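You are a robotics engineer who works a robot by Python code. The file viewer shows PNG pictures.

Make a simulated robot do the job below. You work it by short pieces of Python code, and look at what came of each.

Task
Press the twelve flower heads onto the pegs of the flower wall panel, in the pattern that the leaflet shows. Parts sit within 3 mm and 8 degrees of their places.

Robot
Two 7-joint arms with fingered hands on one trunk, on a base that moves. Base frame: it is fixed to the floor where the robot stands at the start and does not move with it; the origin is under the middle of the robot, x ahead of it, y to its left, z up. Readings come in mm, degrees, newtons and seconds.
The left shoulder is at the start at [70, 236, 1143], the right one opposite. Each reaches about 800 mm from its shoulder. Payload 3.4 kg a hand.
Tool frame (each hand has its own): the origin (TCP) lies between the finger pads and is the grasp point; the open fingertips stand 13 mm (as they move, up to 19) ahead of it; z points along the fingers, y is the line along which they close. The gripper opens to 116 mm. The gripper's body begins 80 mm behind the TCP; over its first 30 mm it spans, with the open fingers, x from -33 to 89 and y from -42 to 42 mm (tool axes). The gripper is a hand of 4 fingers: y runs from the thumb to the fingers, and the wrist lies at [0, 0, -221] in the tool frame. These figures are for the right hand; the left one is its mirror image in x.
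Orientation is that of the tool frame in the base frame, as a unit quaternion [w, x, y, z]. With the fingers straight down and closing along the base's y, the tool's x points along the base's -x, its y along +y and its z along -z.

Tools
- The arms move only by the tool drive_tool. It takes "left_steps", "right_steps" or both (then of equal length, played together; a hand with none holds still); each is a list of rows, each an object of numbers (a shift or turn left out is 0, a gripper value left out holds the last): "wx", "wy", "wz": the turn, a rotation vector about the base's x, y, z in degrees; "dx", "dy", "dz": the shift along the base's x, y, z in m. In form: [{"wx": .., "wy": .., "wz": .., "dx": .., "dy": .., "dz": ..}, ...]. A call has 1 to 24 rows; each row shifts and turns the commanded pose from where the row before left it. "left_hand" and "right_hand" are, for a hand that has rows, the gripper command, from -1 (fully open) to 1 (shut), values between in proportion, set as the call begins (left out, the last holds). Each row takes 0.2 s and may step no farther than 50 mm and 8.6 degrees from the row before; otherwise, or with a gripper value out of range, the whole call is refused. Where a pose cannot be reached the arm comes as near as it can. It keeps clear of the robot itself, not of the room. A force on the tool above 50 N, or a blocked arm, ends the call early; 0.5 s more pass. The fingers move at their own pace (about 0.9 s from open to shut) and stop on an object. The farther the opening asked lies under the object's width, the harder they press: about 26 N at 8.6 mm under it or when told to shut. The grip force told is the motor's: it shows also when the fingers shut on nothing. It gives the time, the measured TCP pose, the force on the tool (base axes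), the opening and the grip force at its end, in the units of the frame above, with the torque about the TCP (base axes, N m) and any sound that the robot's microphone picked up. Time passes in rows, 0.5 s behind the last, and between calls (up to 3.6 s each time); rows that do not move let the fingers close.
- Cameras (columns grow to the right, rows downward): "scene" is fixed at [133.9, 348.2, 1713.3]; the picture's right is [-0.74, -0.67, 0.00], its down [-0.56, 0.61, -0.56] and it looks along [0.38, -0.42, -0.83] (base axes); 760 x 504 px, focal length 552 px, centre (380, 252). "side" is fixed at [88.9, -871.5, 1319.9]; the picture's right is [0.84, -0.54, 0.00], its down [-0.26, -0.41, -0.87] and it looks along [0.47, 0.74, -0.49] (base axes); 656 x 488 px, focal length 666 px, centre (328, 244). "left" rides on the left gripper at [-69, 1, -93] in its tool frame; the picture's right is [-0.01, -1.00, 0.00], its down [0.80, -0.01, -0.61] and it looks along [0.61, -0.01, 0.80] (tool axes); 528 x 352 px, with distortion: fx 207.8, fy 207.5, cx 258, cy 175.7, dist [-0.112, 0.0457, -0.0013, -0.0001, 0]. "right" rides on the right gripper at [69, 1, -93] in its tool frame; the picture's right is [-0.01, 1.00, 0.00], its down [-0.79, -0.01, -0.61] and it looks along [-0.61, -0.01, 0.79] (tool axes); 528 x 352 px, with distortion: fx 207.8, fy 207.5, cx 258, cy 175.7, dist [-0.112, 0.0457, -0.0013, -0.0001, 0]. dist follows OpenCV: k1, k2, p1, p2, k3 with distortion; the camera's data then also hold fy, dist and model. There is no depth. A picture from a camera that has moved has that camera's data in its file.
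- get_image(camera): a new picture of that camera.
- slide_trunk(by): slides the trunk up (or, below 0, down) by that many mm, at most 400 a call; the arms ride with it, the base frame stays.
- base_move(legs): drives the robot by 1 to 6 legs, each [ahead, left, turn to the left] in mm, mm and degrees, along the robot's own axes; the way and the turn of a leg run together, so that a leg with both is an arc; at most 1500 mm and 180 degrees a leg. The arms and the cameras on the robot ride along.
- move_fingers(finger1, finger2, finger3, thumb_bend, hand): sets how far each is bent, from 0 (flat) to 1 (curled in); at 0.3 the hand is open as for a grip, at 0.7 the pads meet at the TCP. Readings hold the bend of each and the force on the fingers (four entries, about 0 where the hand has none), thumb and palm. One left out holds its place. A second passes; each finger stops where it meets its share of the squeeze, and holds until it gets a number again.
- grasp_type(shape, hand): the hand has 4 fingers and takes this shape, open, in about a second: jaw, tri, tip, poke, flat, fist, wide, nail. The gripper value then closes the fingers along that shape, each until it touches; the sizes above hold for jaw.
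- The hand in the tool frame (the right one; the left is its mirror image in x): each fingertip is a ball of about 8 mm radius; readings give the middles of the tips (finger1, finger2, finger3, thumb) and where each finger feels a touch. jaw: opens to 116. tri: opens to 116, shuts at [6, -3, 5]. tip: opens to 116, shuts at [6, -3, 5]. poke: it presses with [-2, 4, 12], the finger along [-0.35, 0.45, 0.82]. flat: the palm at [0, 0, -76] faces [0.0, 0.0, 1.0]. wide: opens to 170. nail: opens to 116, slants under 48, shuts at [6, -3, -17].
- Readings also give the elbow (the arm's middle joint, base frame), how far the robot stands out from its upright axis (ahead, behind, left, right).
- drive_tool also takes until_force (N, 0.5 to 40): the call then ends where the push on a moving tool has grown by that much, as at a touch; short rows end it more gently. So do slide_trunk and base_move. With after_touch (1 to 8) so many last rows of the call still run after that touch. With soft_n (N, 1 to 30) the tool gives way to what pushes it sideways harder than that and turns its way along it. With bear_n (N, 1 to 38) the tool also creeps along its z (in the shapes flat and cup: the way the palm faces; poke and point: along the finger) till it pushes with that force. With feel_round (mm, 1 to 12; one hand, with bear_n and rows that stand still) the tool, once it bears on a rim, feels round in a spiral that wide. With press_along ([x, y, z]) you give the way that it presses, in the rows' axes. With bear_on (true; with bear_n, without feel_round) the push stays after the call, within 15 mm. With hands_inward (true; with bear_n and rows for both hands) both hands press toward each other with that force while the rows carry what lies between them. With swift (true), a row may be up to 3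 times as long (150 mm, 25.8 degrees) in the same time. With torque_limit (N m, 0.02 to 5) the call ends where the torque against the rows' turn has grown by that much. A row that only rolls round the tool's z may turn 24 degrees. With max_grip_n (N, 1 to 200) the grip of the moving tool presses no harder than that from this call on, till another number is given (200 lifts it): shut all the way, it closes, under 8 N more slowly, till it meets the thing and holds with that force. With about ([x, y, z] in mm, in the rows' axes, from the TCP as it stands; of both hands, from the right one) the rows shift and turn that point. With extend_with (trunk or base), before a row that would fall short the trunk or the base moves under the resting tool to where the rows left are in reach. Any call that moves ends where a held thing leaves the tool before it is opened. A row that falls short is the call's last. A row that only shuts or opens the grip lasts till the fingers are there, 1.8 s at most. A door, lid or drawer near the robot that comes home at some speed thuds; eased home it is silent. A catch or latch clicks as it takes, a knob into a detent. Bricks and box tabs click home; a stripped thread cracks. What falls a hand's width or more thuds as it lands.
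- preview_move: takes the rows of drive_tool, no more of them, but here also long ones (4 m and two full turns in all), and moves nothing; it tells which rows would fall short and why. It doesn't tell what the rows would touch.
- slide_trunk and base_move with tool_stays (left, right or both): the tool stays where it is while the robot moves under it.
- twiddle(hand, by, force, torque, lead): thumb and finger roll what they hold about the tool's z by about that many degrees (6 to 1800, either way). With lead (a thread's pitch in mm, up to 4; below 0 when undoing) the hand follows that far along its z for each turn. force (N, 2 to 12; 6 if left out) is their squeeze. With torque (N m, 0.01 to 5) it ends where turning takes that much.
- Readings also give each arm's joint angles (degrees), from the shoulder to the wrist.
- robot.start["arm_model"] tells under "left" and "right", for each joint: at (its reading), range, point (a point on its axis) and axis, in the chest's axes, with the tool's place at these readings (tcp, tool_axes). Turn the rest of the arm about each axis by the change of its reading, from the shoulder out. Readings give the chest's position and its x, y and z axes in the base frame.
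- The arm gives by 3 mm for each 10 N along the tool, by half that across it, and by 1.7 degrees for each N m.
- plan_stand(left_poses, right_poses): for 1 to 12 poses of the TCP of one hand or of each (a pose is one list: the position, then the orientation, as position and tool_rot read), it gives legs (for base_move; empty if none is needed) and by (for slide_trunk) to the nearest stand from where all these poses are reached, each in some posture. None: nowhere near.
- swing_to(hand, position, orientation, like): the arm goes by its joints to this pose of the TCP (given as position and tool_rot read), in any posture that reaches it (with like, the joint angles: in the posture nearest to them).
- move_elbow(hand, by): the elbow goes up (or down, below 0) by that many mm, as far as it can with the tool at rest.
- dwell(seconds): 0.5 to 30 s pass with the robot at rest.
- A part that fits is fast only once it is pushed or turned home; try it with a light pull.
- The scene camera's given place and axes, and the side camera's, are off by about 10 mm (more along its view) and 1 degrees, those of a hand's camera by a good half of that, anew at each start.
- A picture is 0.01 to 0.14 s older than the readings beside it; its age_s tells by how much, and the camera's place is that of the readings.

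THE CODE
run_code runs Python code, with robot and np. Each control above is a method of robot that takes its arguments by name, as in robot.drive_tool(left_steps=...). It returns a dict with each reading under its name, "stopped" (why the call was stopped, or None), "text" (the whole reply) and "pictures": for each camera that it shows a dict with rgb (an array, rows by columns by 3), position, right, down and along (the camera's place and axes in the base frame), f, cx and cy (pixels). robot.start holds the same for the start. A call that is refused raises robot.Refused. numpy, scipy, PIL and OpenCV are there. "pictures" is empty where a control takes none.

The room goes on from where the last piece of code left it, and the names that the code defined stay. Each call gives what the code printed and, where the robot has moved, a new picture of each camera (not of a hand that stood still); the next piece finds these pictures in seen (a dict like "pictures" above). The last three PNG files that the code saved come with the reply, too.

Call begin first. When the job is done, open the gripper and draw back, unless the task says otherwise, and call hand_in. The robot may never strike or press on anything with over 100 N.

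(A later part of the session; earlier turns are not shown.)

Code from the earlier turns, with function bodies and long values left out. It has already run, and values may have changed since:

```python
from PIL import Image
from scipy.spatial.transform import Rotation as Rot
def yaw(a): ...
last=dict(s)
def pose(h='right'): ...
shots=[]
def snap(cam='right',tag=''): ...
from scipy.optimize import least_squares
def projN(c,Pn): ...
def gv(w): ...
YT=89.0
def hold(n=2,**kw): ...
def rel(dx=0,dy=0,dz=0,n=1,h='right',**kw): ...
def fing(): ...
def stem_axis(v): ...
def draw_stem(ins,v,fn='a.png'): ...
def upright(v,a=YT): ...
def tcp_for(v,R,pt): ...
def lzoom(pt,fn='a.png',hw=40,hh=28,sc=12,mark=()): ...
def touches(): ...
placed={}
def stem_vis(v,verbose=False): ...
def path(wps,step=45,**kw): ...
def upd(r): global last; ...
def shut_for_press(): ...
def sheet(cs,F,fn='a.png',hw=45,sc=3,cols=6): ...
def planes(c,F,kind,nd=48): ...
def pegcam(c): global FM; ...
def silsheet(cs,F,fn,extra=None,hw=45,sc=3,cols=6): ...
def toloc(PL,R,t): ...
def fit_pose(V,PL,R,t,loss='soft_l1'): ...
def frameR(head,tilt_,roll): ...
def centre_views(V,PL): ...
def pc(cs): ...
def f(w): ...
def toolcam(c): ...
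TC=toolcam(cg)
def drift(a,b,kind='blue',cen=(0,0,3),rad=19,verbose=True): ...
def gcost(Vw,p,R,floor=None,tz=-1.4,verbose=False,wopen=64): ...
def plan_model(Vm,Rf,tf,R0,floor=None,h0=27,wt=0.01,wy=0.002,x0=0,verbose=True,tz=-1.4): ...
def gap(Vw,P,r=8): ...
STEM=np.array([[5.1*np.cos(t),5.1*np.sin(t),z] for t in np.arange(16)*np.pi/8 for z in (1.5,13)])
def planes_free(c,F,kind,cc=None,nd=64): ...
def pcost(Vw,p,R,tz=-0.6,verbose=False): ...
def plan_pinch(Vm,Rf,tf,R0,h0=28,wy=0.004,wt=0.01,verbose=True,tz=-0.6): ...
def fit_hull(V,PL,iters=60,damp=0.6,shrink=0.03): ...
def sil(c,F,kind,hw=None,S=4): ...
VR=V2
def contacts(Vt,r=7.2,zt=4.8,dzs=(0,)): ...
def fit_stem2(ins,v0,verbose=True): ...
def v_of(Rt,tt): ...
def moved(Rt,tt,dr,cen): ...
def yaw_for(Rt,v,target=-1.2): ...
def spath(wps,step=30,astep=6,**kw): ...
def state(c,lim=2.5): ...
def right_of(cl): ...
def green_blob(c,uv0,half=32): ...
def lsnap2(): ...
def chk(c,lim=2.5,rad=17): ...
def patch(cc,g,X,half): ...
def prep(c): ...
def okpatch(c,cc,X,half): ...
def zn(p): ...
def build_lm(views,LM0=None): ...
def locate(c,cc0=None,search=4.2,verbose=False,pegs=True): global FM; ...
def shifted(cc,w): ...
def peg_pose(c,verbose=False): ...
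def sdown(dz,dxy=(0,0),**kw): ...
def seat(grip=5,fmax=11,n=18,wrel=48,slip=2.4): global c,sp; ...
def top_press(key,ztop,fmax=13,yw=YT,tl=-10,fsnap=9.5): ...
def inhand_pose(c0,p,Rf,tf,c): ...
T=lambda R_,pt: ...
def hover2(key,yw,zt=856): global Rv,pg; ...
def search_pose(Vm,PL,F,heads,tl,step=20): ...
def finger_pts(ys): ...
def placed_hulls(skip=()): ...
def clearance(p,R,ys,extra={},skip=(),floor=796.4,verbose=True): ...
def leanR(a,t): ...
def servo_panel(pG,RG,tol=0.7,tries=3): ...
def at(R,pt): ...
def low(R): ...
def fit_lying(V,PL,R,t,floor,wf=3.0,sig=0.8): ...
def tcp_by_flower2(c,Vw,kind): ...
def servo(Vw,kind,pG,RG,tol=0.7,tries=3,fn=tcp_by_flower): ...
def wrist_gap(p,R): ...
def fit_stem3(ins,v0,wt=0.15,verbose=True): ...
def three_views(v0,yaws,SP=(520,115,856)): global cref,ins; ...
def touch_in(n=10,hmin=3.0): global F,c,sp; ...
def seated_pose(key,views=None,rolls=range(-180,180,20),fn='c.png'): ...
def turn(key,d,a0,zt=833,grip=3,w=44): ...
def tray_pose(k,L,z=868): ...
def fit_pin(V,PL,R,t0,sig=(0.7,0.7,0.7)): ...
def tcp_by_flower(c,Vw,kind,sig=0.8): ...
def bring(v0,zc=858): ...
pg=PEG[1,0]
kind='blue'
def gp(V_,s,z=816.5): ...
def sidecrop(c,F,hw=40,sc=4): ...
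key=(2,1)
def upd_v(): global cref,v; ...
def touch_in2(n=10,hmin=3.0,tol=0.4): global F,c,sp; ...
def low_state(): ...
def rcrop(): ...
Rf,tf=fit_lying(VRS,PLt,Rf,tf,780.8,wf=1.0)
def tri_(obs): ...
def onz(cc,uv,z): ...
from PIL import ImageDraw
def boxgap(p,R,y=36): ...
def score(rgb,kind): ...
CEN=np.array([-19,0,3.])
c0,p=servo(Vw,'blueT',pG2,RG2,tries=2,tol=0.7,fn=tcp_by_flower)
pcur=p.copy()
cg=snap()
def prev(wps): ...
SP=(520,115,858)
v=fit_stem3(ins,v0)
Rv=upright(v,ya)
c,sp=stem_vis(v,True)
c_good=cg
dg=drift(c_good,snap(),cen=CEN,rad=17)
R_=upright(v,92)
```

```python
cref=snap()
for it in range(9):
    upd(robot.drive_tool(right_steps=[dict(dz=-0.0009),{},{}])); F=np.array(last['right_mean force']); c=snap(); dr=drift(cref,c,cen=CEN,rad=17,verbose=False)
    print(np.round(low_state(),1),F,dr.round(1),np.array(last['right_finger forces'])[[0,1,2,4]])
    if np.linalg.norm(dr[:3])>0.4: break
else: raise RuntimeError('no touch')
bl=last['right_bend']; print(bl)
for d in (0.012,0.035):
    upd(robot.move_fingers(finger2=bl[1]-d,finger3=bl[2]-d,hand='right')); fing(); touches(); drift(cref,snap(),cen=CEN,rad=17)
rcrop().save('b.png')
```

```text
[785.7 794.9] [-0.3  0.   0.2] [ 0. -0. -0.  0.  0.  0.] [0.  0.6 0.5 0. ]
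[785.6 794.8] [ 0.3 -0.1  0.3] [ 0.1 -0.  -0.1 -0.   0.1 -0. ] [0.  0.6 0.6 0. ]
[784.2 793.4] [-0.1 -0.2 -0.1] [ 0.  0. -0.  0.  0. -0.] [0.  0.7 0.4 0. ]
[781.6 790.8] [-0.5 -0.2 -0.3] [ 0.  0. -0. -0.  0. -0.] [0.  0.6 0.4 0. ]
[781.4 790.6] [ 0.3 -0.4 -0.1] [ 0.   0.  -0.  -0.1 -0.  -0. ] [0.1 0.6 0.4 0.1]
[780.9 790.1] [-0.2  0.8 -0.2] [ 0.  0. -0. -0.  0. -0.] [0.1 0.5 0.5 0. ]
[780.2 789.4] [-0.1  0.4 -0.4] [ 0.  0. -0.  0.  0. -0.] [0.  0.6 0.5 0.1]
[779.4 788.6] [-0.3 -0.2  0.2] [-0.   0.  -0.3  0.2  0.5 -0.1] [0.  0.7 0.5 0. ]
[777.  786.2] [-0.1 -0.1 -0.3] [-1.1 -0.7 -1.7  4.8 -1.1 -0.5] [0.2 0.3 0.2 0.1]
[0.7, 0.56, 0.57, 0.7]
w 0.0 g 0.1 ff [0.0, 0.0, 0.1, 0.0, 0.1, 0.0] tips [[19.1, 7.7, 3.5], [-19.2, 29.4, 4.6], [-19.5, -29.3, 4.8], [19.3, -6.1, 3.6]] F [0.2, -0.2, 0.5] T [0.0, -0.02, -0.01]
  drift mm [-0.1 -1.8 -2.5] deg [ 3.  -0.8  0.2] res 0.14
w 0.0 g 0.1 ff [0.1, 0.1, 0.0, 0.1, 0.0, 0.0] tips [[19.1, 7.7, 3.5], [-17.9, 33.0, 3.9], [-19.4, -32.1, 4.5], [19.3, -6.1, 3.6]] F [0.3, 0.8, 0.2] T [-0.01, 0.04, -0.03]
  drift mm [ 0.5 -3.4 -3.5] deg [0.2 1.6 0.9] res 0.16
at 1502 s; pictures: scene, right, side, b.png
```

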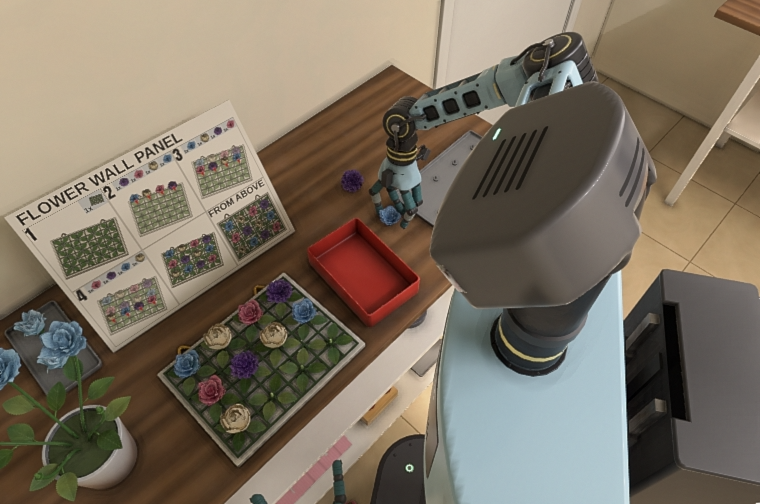

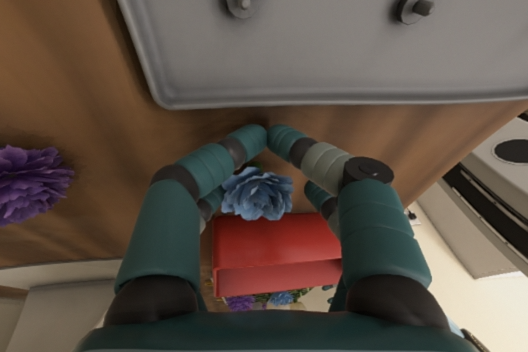

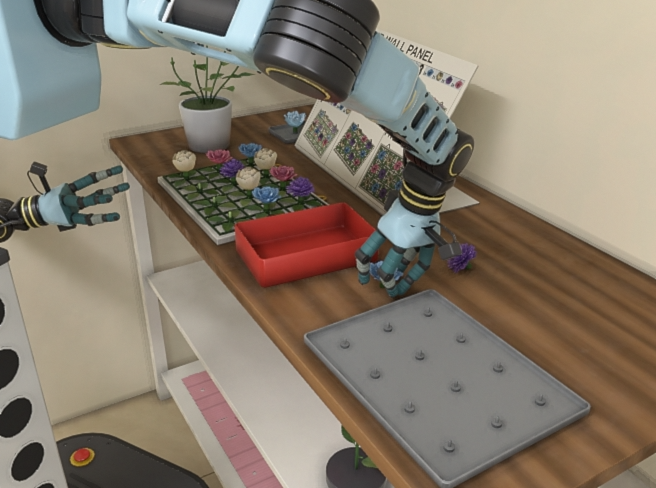

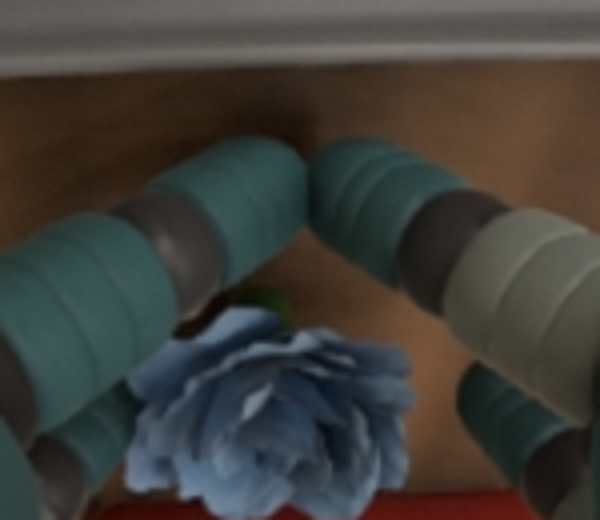

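```python
for i in range(2): upd(robot.move_fingers(finger2=bl[1]-0.06,finger3=bl[2]-0.085,hand='right'))
fing(); c1=snap(); drift(cref,c1,cen=CEN,rad=17)
rel(0,0,4); hold(3,right_hand=gv(60),max_grip_n=5); hold(1,max_grip_n=1.3); fing()
c=snap()
# flower pose in the world: from the tracked stem, upright
Rt_,tt_=moved(*inhand_pose(c0,pcur,Rf,tf,c_good),np.r_[dg],CEN)
xw=(c['tR']*Rt_).apply([1,0,0]); Rf_s=Rot.from_euler('z',np.arctan2(xw[1],xw[0])); FT=np.array([607,-210,808.])
PL1=[planes_free(c,FT,'blueT')]
r_=least_squares(lambda w:np.r_[(PL1[0][0]@((Rot.from_euler('z',w[3],degrees=True)*Rf_s).apply(VR)+[607,-210,779.5]+w[:3]).T).max(1)-PL1[0][1],w[2]*2],np.zeros(4),loss='soft_l1',f_scale=0.6)
Rs=Rot.from_euler('z',r_.x[3],degrees=True)*Rf_s; ts=np.array([607,-210,779.5])+r_.x[:3]; print(Rs.as_euler('xyz',degrees=True),ts,np.std(r_.fun))
silsheet([c],FT,'a.png',[(Rs.apply(VR)+ts,(255,0,0)),(Rs.apply(STEM)+ts,(255,255,255))],hw=70,sc=5,cols=1)
Rt_g,tt_g=inhand_pose(c0,pcur,Rf,tf,c_good)
RG=Rs*Rt_g.inv(); pG=ts-RG.apply(tt_g); p,R=pose(); print(pG-p,(RG*R.inv()).as_rotvec(degrees=True))
Vs=Rs.apply(VR)+ts; pcost(Vs,pG,RG,0,True)
```

```text
w 0.0 g 0.1 ff [0.0, 0.0, 0.0, 0.0, 0.0, 0.1] tips [[19.1, 7.7, 3.5], [-19.0, 35.9, 4.4], [-19.3, -38.9, 3.6], [19.3, -6.1, 3.6]] F [-0.3, 0.6, 0.9] T [-0.02, -0.04, -0.01]
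  drift mm [ 0.4 -3.4 -3.3] deg [-0.1  1.6  1. ] res 0.15
w 58.8 g 0.1 ff [0.0, 0.0, 0.1, 0.0, 0.0, 0.0] tips [[19.0, 37.6, 3.9], [-18.4, 37.2, 4.9], [-18.9, -36.8, 3.5], [18.7, -38.5, 5.3]] F [-1.1, -0.1, 0.5] T [0.02, -0.02, 0.01]
[ 0.   0.  -0.4] [ 609.5 -211.1  779.4] 0.2003743464547378
[ 5.6 -2.3  1.9] [  1.2 -10.2  -0.1]
y [ 29.8 -29.6] touch [[-0.4, -7.2, -0.3], [-1.1, 7.0, 1.3]] z-2/+2 [0.2 2.6] [-1.5 -0.3] x-/+ [-0.4 -1.1] [-0.4 -1. ] xmax 5.0 cost 9.1
at 1507 s; pictures: scene, right, side, a.png
```

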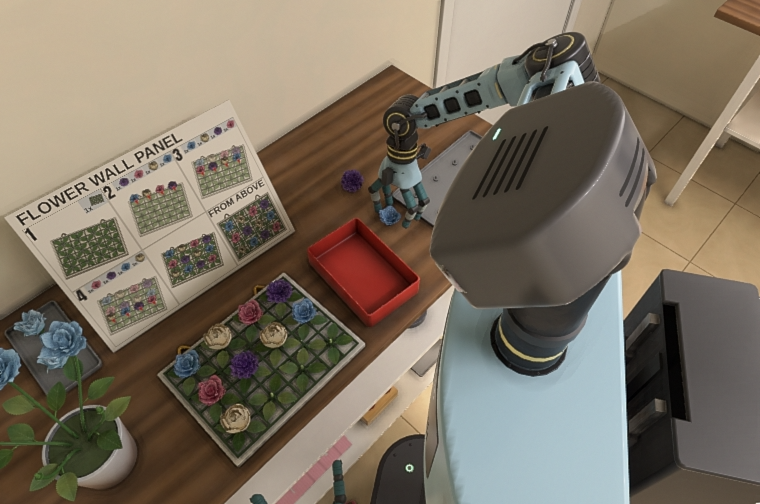

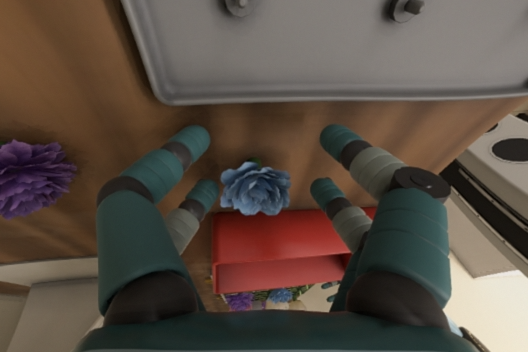

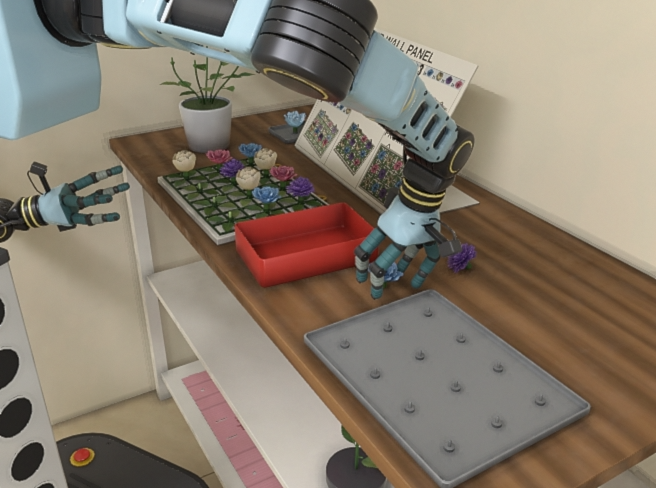

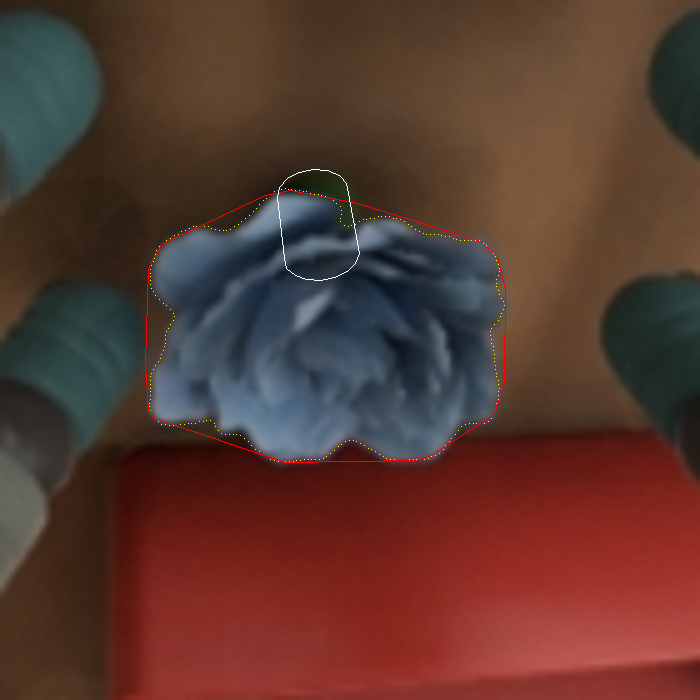

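```python
path([(pG,RG)],step=3); hold(1)
want=np.array([0,-0.6,0.35,-0.7,0,0])
for it in range(4):
    c=snap(); dr=drift(c_good,c,cen=CEN,rad=17); e=dr-want
    if np.linalg.norm(e[:3])<0.5 and abs(e[3])<0.7: break
    p,R=pose(); D=Rot.from_rotvec(np.radians([e[3]*0.8,0,0])); t_=R.apply(CEN+e[:3]*0.85-D.apply(CEN)); w_=R.apply([e[3]*0.8,0,0])
    upd(robot.drive_tool(right_steps=[dict(dx=t_[0]/1000,dy=t_[1]/1000,dz=t_[2]/1000,wx=w_[0],wy=w_[1],wz=w_[2]),{}]))
c0s=c; fing()
```

```text
drift mm [-2.1 -0.6  3.2] deg [-0.8  0.5  2.7] res 0.19
  drift mm [-0.5 -1.5  1.4] deg [-1.2  0.5  2.7] res 0.17
  drift mm [ 0.1  0.3 -0.1] deg [-0.1  0.3  2.6] res 0.21
  drift mm [-0.3 -0.3  0.4] deg [-0.3  0.1  2.7] res 0.19
w 58.8 g 0.0 ff [0.0, 0.0, 0.0, 0.0, 0.0, 0.1] tips [[19.0, 37.6, 3.9], [-18.8, 38.1, 4.9], [-18.9, -36.8, 3.5], [18.7, -38.5, 5.3]] F [0.2, -0.3, -0.2] T [-0.03, -0.02, -0.01]
at 1510 s; pictures: scene, right, side
```

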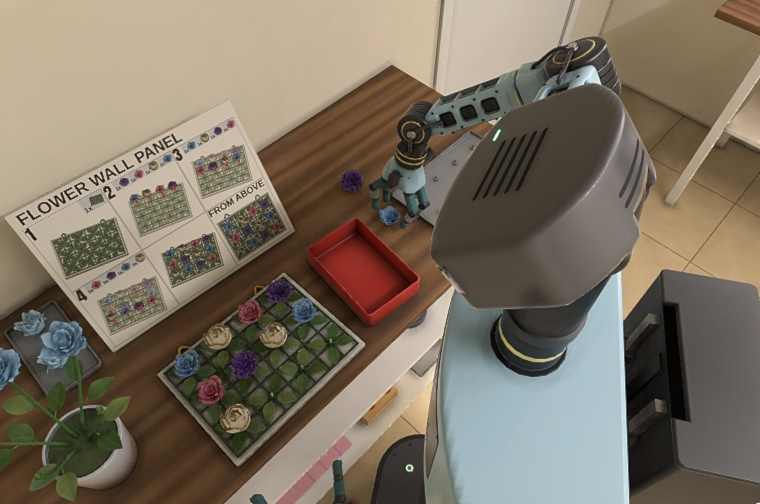

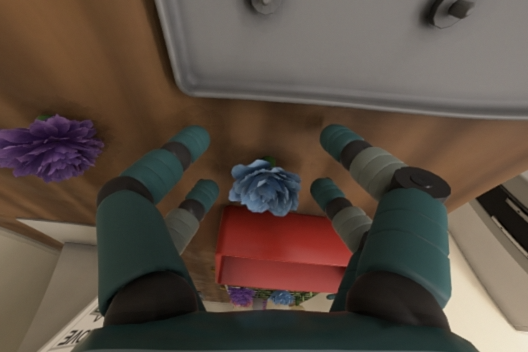

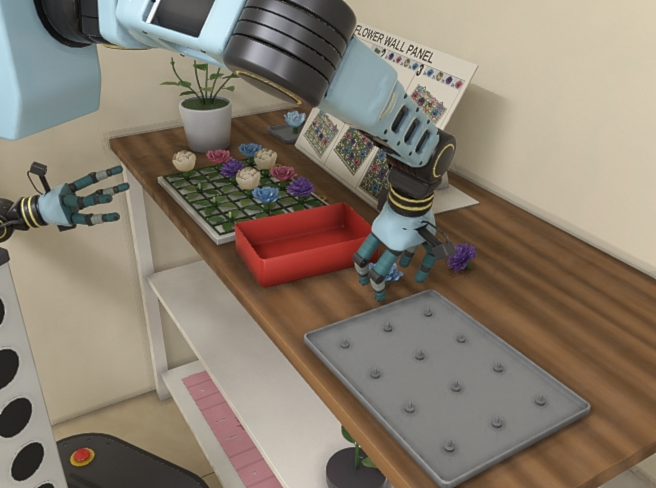

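```python
def trim(cr,want,n=4,tol=0.5):
    for it in range(n+1):
        c=snap(); dr=drift(cr,c,cen=CEN,rad=17); e=dr-want; e[4]=0
        if (np.linalg.norm(e[:3])<tol and np.abs(e[3:]).max()<0.8) or it==n: break
        p,R=pose(); D=Rot.from_rotvec(np.radians(e[3:]*0.9)); t_=R.apply(CEN+e[:3]*0.8-D.apply(CEN)); w_=R.apply(e[3:]*0.9)
        upd(robot.drive_tool(right_steps=[dict(dx=t_[0]/1000,dy=t_[1]/1000,dz=t_[2]/1000,wx=w_[0],wy=w_[1],wz=w_[2]),{}]))
    return c
hold(2,right_hand=gv(52),max_grip_n=1.3)
c0s=trim(c_good,want); fing()
hold(1,right_hand=1,max_grip_n=1.3); hold(2); hold(2); fing(); touches(); hold(1); touches(); cg=snap()
drift(c_good,cg,cen=CEN,rad=17)
```

```text
drift mm [-0.5 -0.4  0.6] deg [-0.5 -0.1  2.5] res 0.19
  drift mm [ 0.3 -0.9  0.9] deg [-1.4 -0.   0.9] res 0.17
  drift mm [ 0.5 -0.9 -0.2] deg [-0.5  0.3  0.2] res 0.2
  drift mm [-0.5 -0.4  0.9] deg [-1.   0.5 -0.1] res 0.21
  drift mm [-0.3 -0.3  0.8] deg [-1.   0.5 -0.1] res 0.19
w 52.3 g 0.0 ff [0.0, 0.0, 0.1, 0.0, 0.1, 0.0] tips [[18.8, 33.8, 3.8], [-18.9, 33.9, 4.9], [-19.1, -32.9, 5.6], [19.6, -33.6, 4.0]] F [0.2, -0.2, -0.3] T [0.01, -0.02, 0.0]
w 9.3 g 1.6 ff [0.0, 1.5, 1.5, 0.0, 0.1, 0.1] tips [[18.7, 8.6, 4.3], [-19.0, 29.3, 4.8], [-19.0, -29.9, 5.0], [19.1, -3.5, 4.0]] F [0.6, 1.2, 0.1] T [-0.02, 0.01, 0.0]
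     touch-tip [None, [0.2, -7.5, 0.5], [-0.4, 7.1, -0.9], None]
     touch-tip [None, [0.0, -7.3, 0.3], [0.3, 7.0, -1.2], None]
  drift mm [-0.4 -0.8  0.5] deg [-0.8  0.7 -0.2] res 0.17
at 1520 s; pictures: scene, right, side
```

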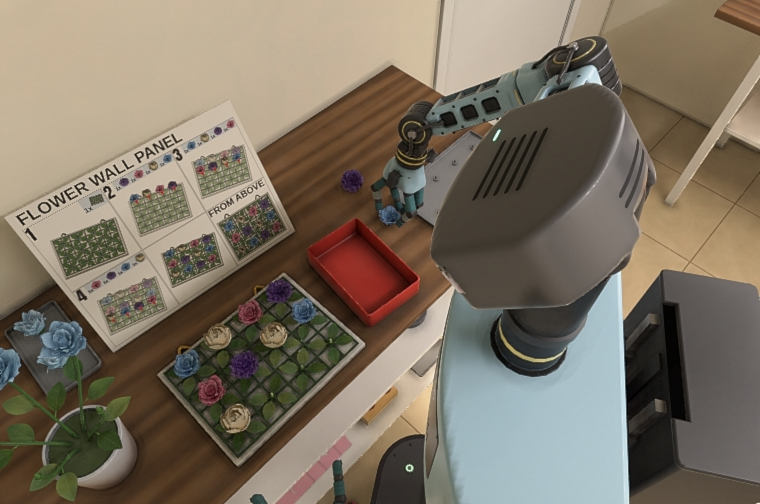

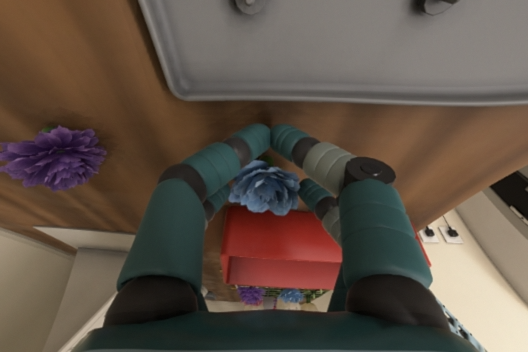

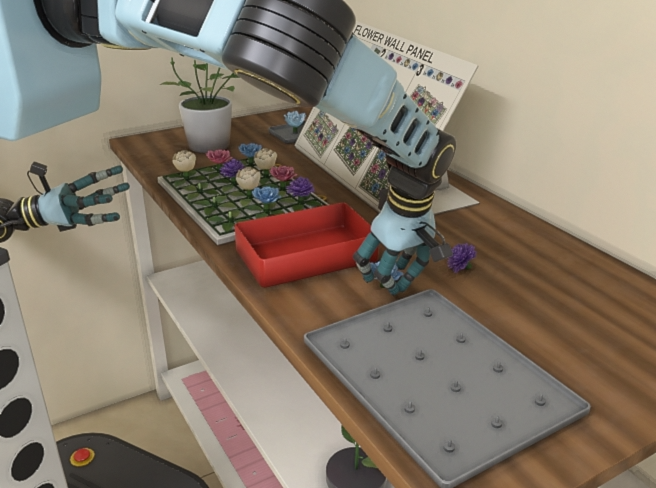

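```python
Rt,tt=moved(Rt_g,tt_g,drift(c_good,cg,cen=CEN,rad=17,verbose=False),CEN); v0=v_of(Rt,tt); ya=yaw_for(Rt,v0,-1.7); print(v0,ya)
rel(0,0,50,n=4); chk(snap())
T=lambda a_,q_:(tcp_for(v0,upright(v0,a_),q_),upright(v0,a_))
spath([T(100,[625,-110,858]),T(115,[615,10,864]),T(145,[560,95,862]),T(172,SP)],step=32,astep=6); print(last['right_joint angles'])
ins=[]; hold(1); ins.append(lsnap2()); chk(shots[-2])
spath([T(ya,SP)],astep=6); hold(1); ins.append(lsnap2()); cref=shots[-2]; chk(cref)
v=fit_stem3(ins,v0); draw_stem(ins,v,'a.png')
```

```text
[-13.9   2.2  32.6  13.8   3.9] 91.50964297083604
  drift mm [-0.1 -0.1 -0.1] deg [ 0.3 -0.9  0.3] res 0.11
   ff [0.1 1.5 1.6 0. ]     touch-tip [None, [-0.1, -6.6, 0.1], [0.0, 6.2, -0.8], None]
[84.8, 57.7, -102.7, 116.9, -86.8, 71.0, 4.9]
   lm 12 pegs 0 w [2.85, 0.46, -0.55, -0.08, -0.16, -0.44] med 0.23
  drift mm [-1.9 -0.1  0.3] deg [ 1.9 -7.8 -0.1] res 0.38
   ff [0.1 1.4 1.4 0. ]     touch-tip [None, [-0.5, -6.9, 0.1], [-0.1, 6.7, 0.3], None]
   lm 6 pegs 1 w [0.46, 1.01, -0.1, 0.04, -0.03, -0.55] med 0.22
  drift mm [-0.3 -0.1 -0. ] deg [ 1.1 -1.7  0.3] res 0.13
   ff [0.  1.5 1.4 0. ]     touch-tip [None, [-0.8, -7.1, 0.5], [0.7, 6.4, 0.6], None]
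stem [-14.05, 1.71, 30.82, 11.91, 2.45] model [-13.9, 2.2, 32.6, 13.8, 3.9] r 4.82 n [38, 42] off [0.0, -0.0, 0.2, 0.0, 0.0, -0.2, 0.2, 0.1]
at 1534 s; pictures: scene, right, side, a.png
```

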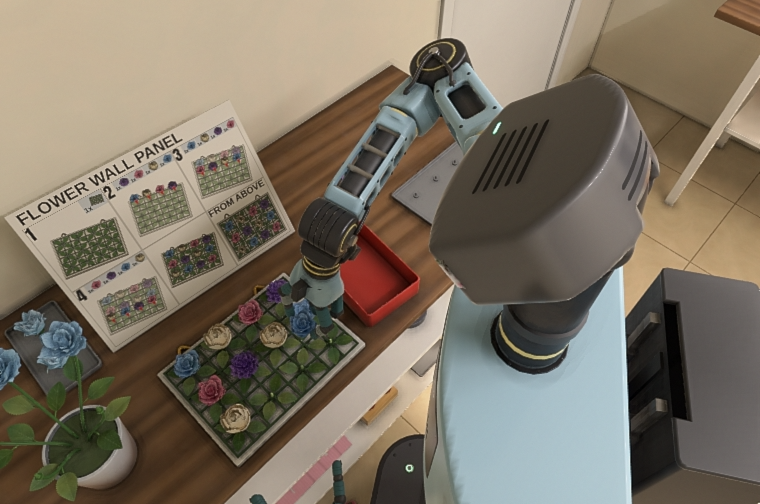

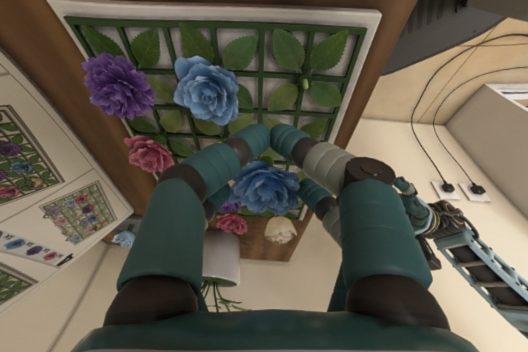

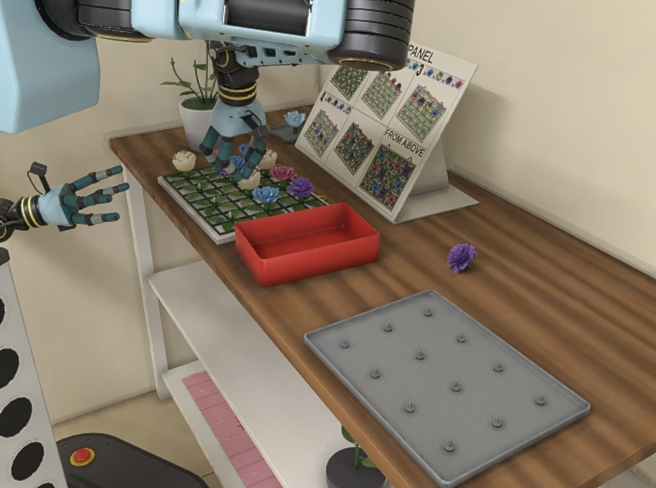

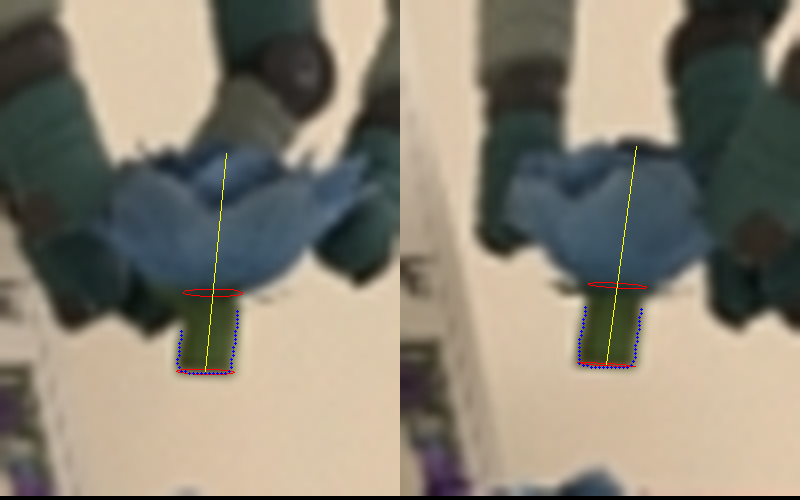

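```python
Rv=upright(v,ya); spath([(tcp_for(v,Rv,[506,175,858]),Rv)],step=30)
c,sp=hover2(key,ya,854); upd_v(); c,sp=stem_vis(v,True); print(sp-pg); lzoom(pg+[0,0,8],'a.png',hw=20,hh=20,sc=18,mark=[pg,sp]); print(last['right_finger forces']); touches()
def rzoom(c,fn,box=(235,135,295,190),sc=14,gain=2.2):
    a=np.clip(c['rgb'][box[1]:box[3],box[0]:box[2]].astype(float)*gain,0,255).astype('u1'); im=Image.fromarray(a).resize((a.shape[1]*sc,a.shape[0]*sc),Image.BICUBIC); D=ImageDraw.Draw(im)
    a_=stem_axis(v); e1=np.cross(a_,[0,1,0]); e1/=np.linalg.norm(e1); e2=np.cross(a_,e1)
    for h_ in (0,8):
        Pc=np.array([v[:3]-a_*h_+4.85*(np.cos(t)*e1+np.sin(t)*e2) for t in np.linspace(0,2*np.pi,30)]); uu,vv=projN(TC,Pc)
        for x,y in zip(uu,vv): D.ellipse([(x-box[0]+0.5)*sc-1,(y-box[1]+0.5)*sc-1,(x-box[0]+0.5)*sc+1,(y-box[1]+0.5)*sc+1],fill=(255,0,0))
    p,R,_=peg_pose(c); uu,vv=projN(TC,R.inv().apply(np.array([pg+[0,0,z] for z in (-4,-2,0,2,4,5.4)])-p))
    for x,y in zip(uu,vv): D.ellipse([(x-box[0]+0.5)*sc-2,(y-box[1]+0.5)*sc-2,(x-box[0]+0.5)*sc+2,(y-box[1]+0.5)*sc+2],fill=(255,255,0))
    im.save(fn)
rzoom(c,'b.png')
```

```text
lm 9 pegs 1 w [2.93, 1.2, 0.16, 0.05, -0.07, -0.58] med 0.22
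hover [-0.   0.9 12.9]
      [ 0.9 -0.4 11.8]
      [0.1 0.7 8.4]
  drift mm [-0.2 -0.1  0.1] deg [ 0.3 -0.6  0.2] res 0.08
  drift mm [-0.2 -0.1  0.1] deg [ 0.3 -0.5  0.1] res 0.08
v [-14.5   1.5  31.   11.4   2.2]
   lm 9 pegs 1 w [3.23, 1.26, -0.11, 0.02, -0.05, -0.68] med 0.42
[0.2 1.4 8.6]
[0.1, 1.3, 1.2, 0.0, 0.0, 0.0]
     touch-tip [None, [0.1, -7.3, 0.9], [-0.4, 5.8, 0.6], None]
at 1542 s; pictures: scene, right, side, a.png, b.png
```

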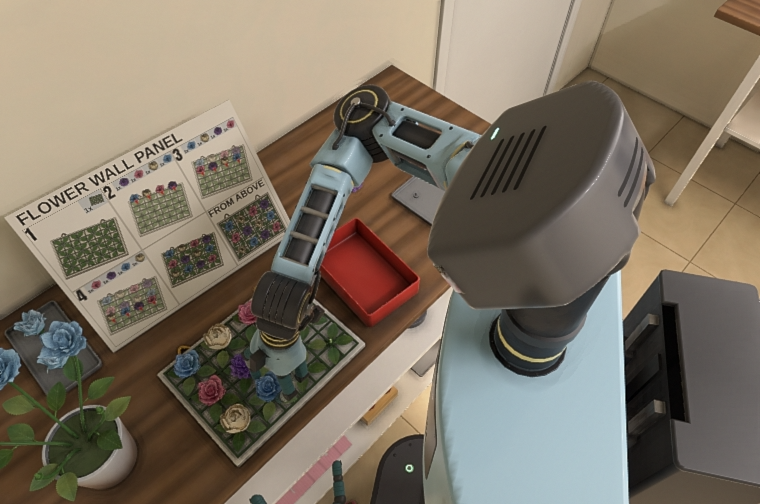

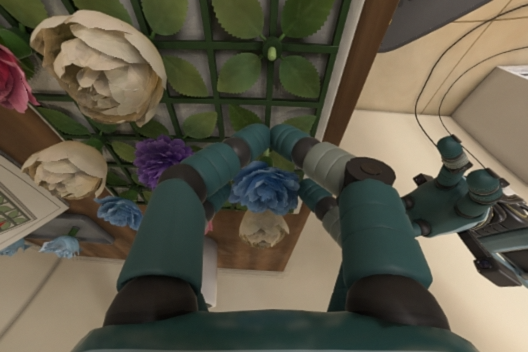

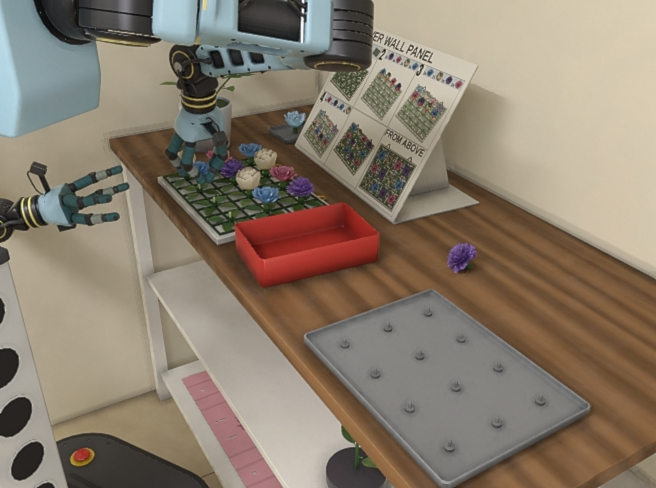

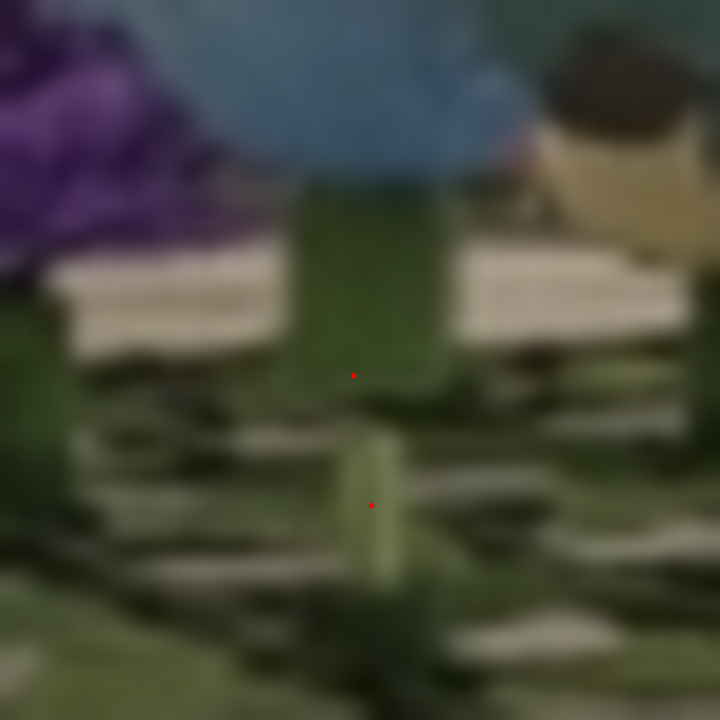

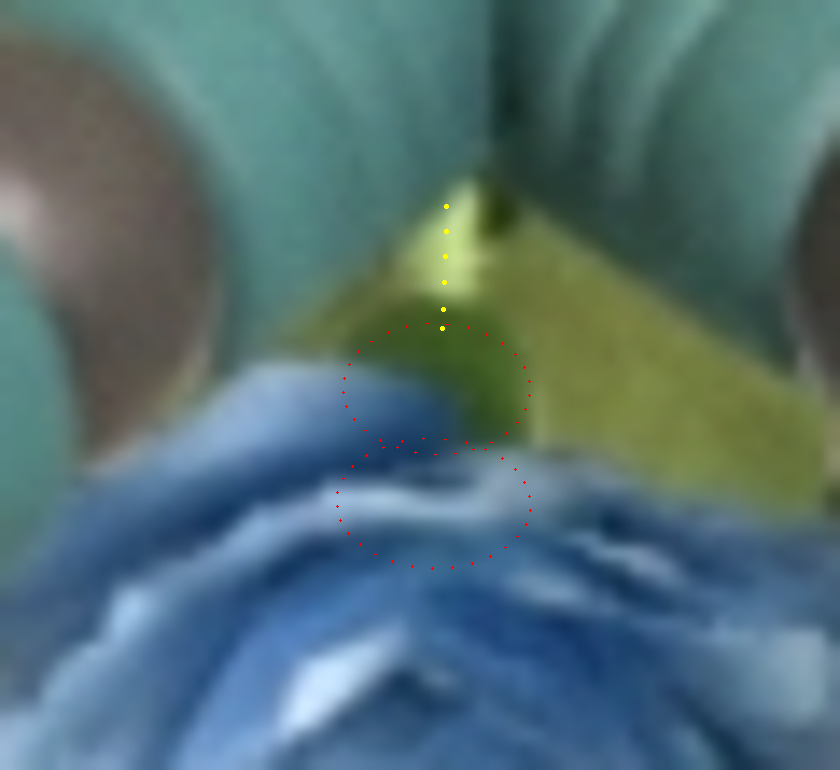

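```python
v[:3]+=Rv.inv().apply(np.array([0.05,-1.35,0]))
hold(2,max_grip_n=3); fing(); touches(); upd_v(); c,sp=stem_vis(v); print(sp-pg)
touch_in2()
```

```text
w 9.4 g 2.8 ff [0.0, 2.2, 2.3, 0.1, 0.0, 0.0] tips [[18.7, 8.6, 4.3], [-18.4, 29.2, 4.4], [-19.4, -28.8, 4.1], [18.9, -2.4, 4.7]] F [-0.2, 0.5, 0.3] T [0.03, -0.01, 0.01]
     touch-tip [None, [-0.5, -7.1, 1.4], [0.6, 6.3, -1.4], None]
  drift mm [-0.2  0.1 -0.1] deg [-0.  -0.1 -0.1] res 0.04
v [-13.4   1.6  30.6  11.3   2.2]
[0.3 0.  9.1]
stem [0.1 0.2 8.4] F [ 0.3 -0.2  0. ] ff [0.  2.3 2.3 0.1] drift [-0. -0. -0.] [-0. -0. -0.]
stem [0.2 0.2 7. ] F [ 0.3 -0.  -0.2] ff [0.  2.4 2.4 0. ] drift [-0. -0.  0.] [ 0. -0.  0.]
stem [-0.3  0.2  6.5] F [0.5 0.3 0.2] ff [0.  2.4 2.4 0. ] drift [-0. -0.  0.] [ 0. -0.  0.]
stem [-0.4  0.   6. ] F [-0.5  0.2 -0.3] ff [0.  2.5 2.3 0. ] drift [-0.1 -0.   0.1] [-0.  0. -0.]
stem [-0.5 -0.1  5.8] F [0.3 0.1 0.1] ff [0.  2.4 2.4 0. ] drift [-0. -0.  0.] [-0.  0. -0.]
stem [-0.  -0.4  4. ] F [ 0.4 -0.2  0.8] ff [0.  2.6 2.3 0. ] drift [-0.2 -0.  -0.1] [ 0. -0. -0.]
at 1551 s; pictures: scene, right, side, a.png
```

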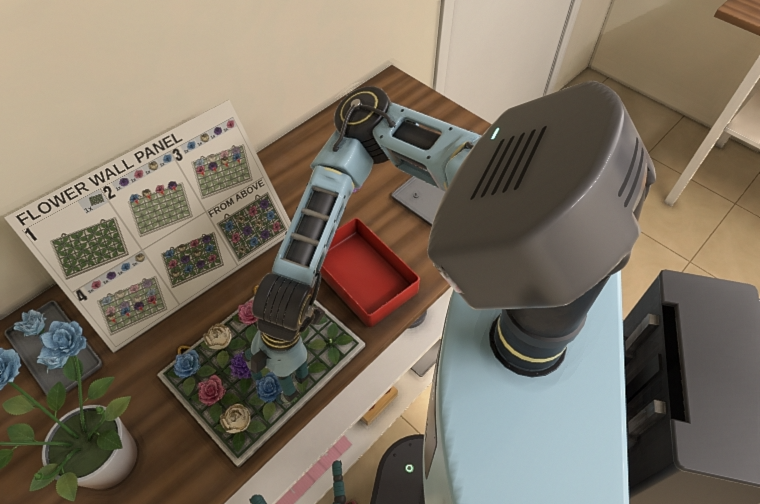

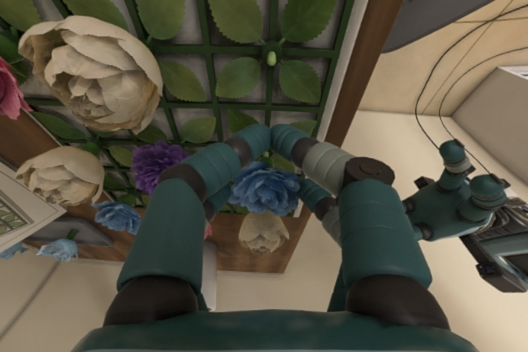

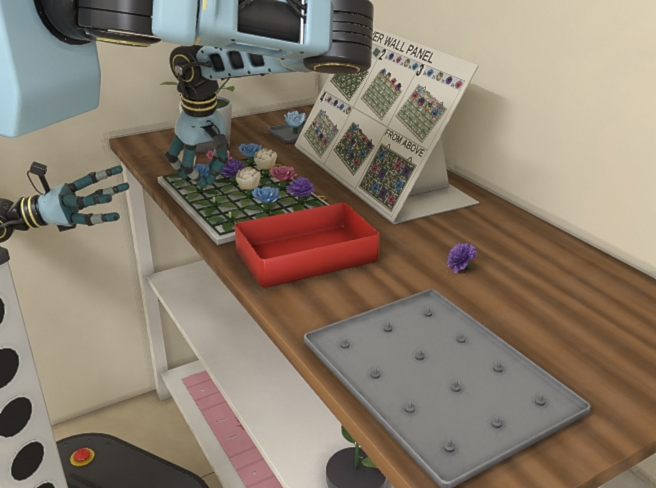

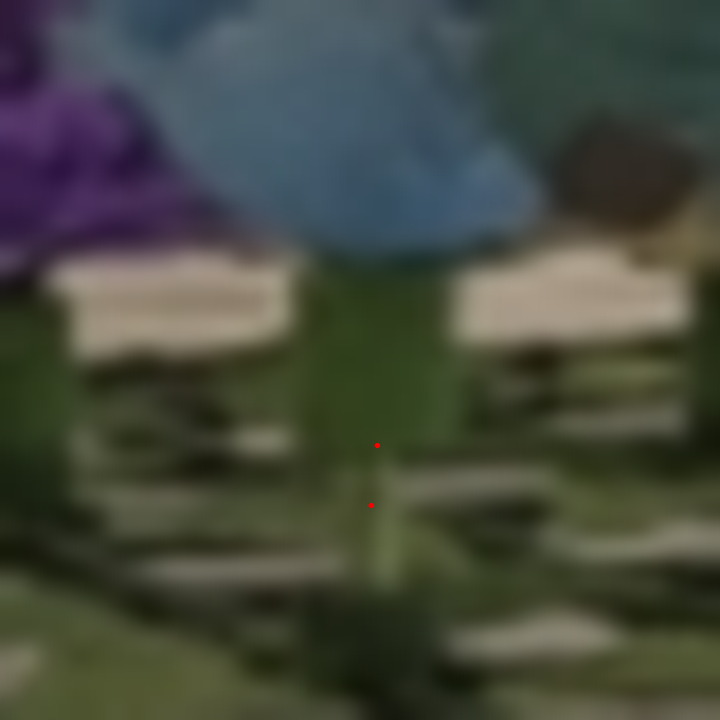

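```python
seat(grip=5.5,fmax=8,n=6,wrel=50,slip=2.2)
```

```text
stem [-0.1  0.2  2.9] F [-0.2 -0.1  1.4] ff [0.1 5.9 4.8 0. ] drift [-0.2  0.3 -0.3] [0. 1. 0.]
stem [-0.4 -0.   2.5] F [-0.6 -0.4  2. ] ff [0.  5.8 4.6 0. ] drift [-0.1  0.3 -0.7] [1. 1. 0.]
stem [-0.3 -0.5  1.6] F [-0.5 -0.1  3.1] ff [0.  5.9 4.5 0.1] drift [-0.3  0.2 -0.8] [ 1. -1.  0.]
stem [-0.3 -0.1  0. ] F [-1.8  0.6  3.5] ff [0.  6.1 3.9 0.1] drift [ 0.1  0.3 -1.7] [ 2.  1. -0.]
stem [-1.4  0.1 -1.5] F [-1.8  0.1  3.5] ff [0.  5.8 3.2 0. ] drift [ 0.1  0.3 -2.9] [ 3.  1. -0.]
     touch-tip [None, [-0.5, -6.1, 0.3], [0.2, 4.1, -5.3], None]
released no snap
at 1562 s; pictures: scene, right, side, a.png
```

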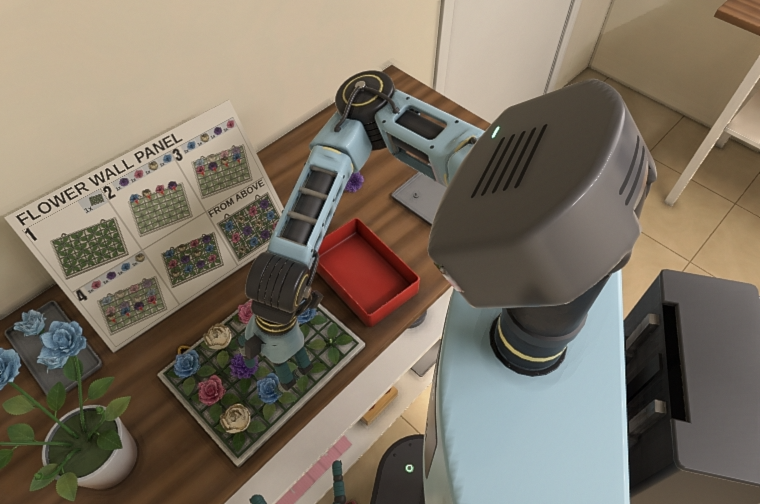

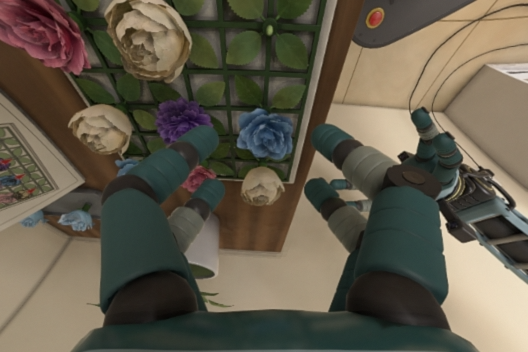

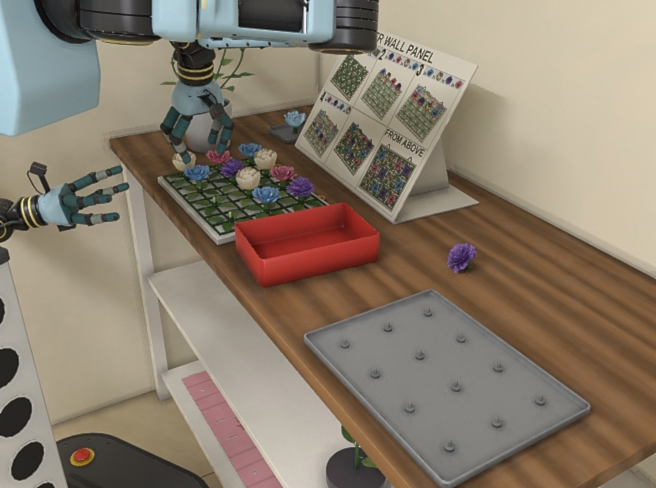

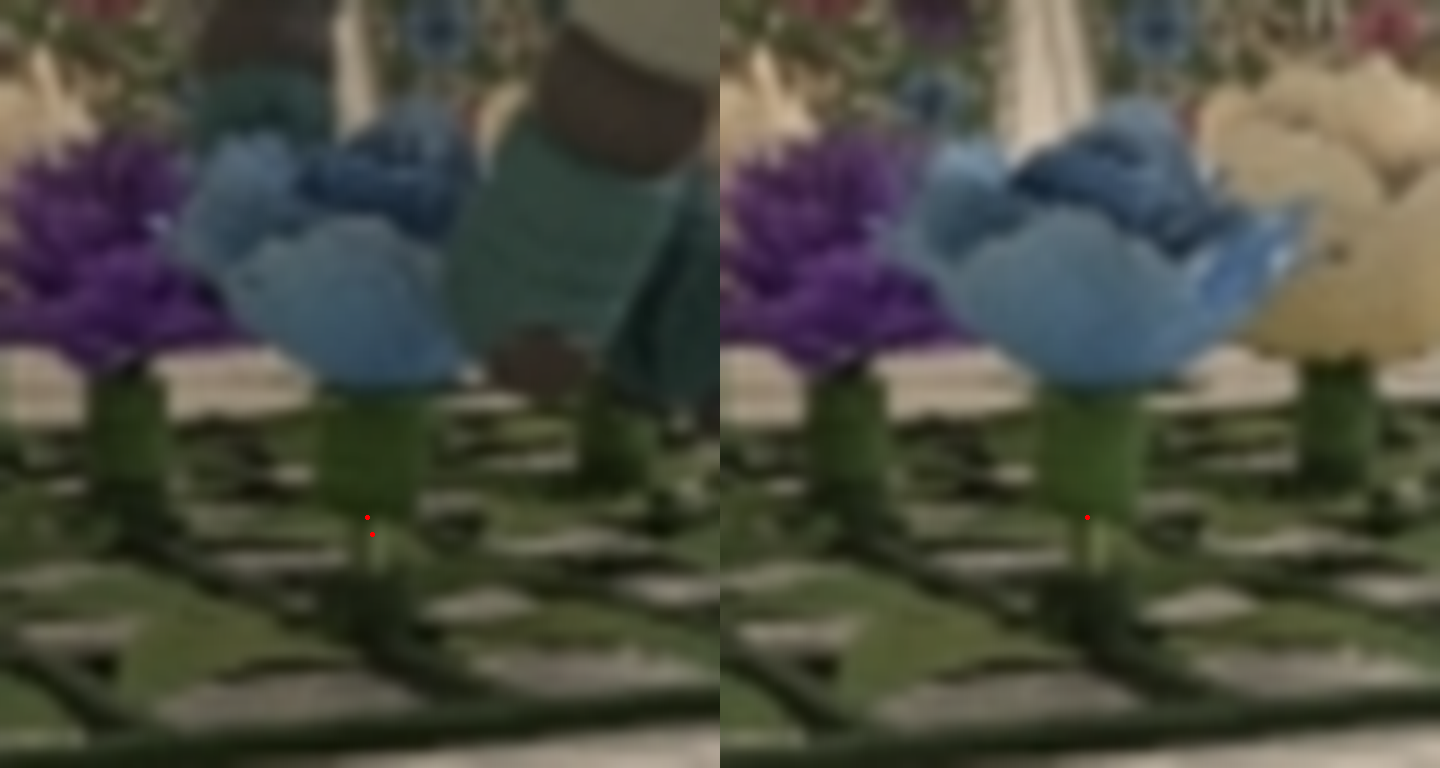

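```python
placed[key]=kind
p,R=pose(); path([([p[0],p[1],903],yaw(YT))],step=20); shut_for_press()
top_press(key,846.5).save('a.png')
```

```text
>>> heard: snap at 1574.6
press (pad bottom z, N) [(848.0, 0.5), (846.4, 0.4), (846.1, 2.4), (844.8, 5.0), (844.5, 7.0), (844.1, 7.8), (841.9, 6.5), (840.9, 6.5), (840.7, 7.3), (840.0, 11.4)] side [ 2.6 -1. ] off [-0.4  0.1] SNAP
at 1577 s; pictures: scene, right, side, a.png
```

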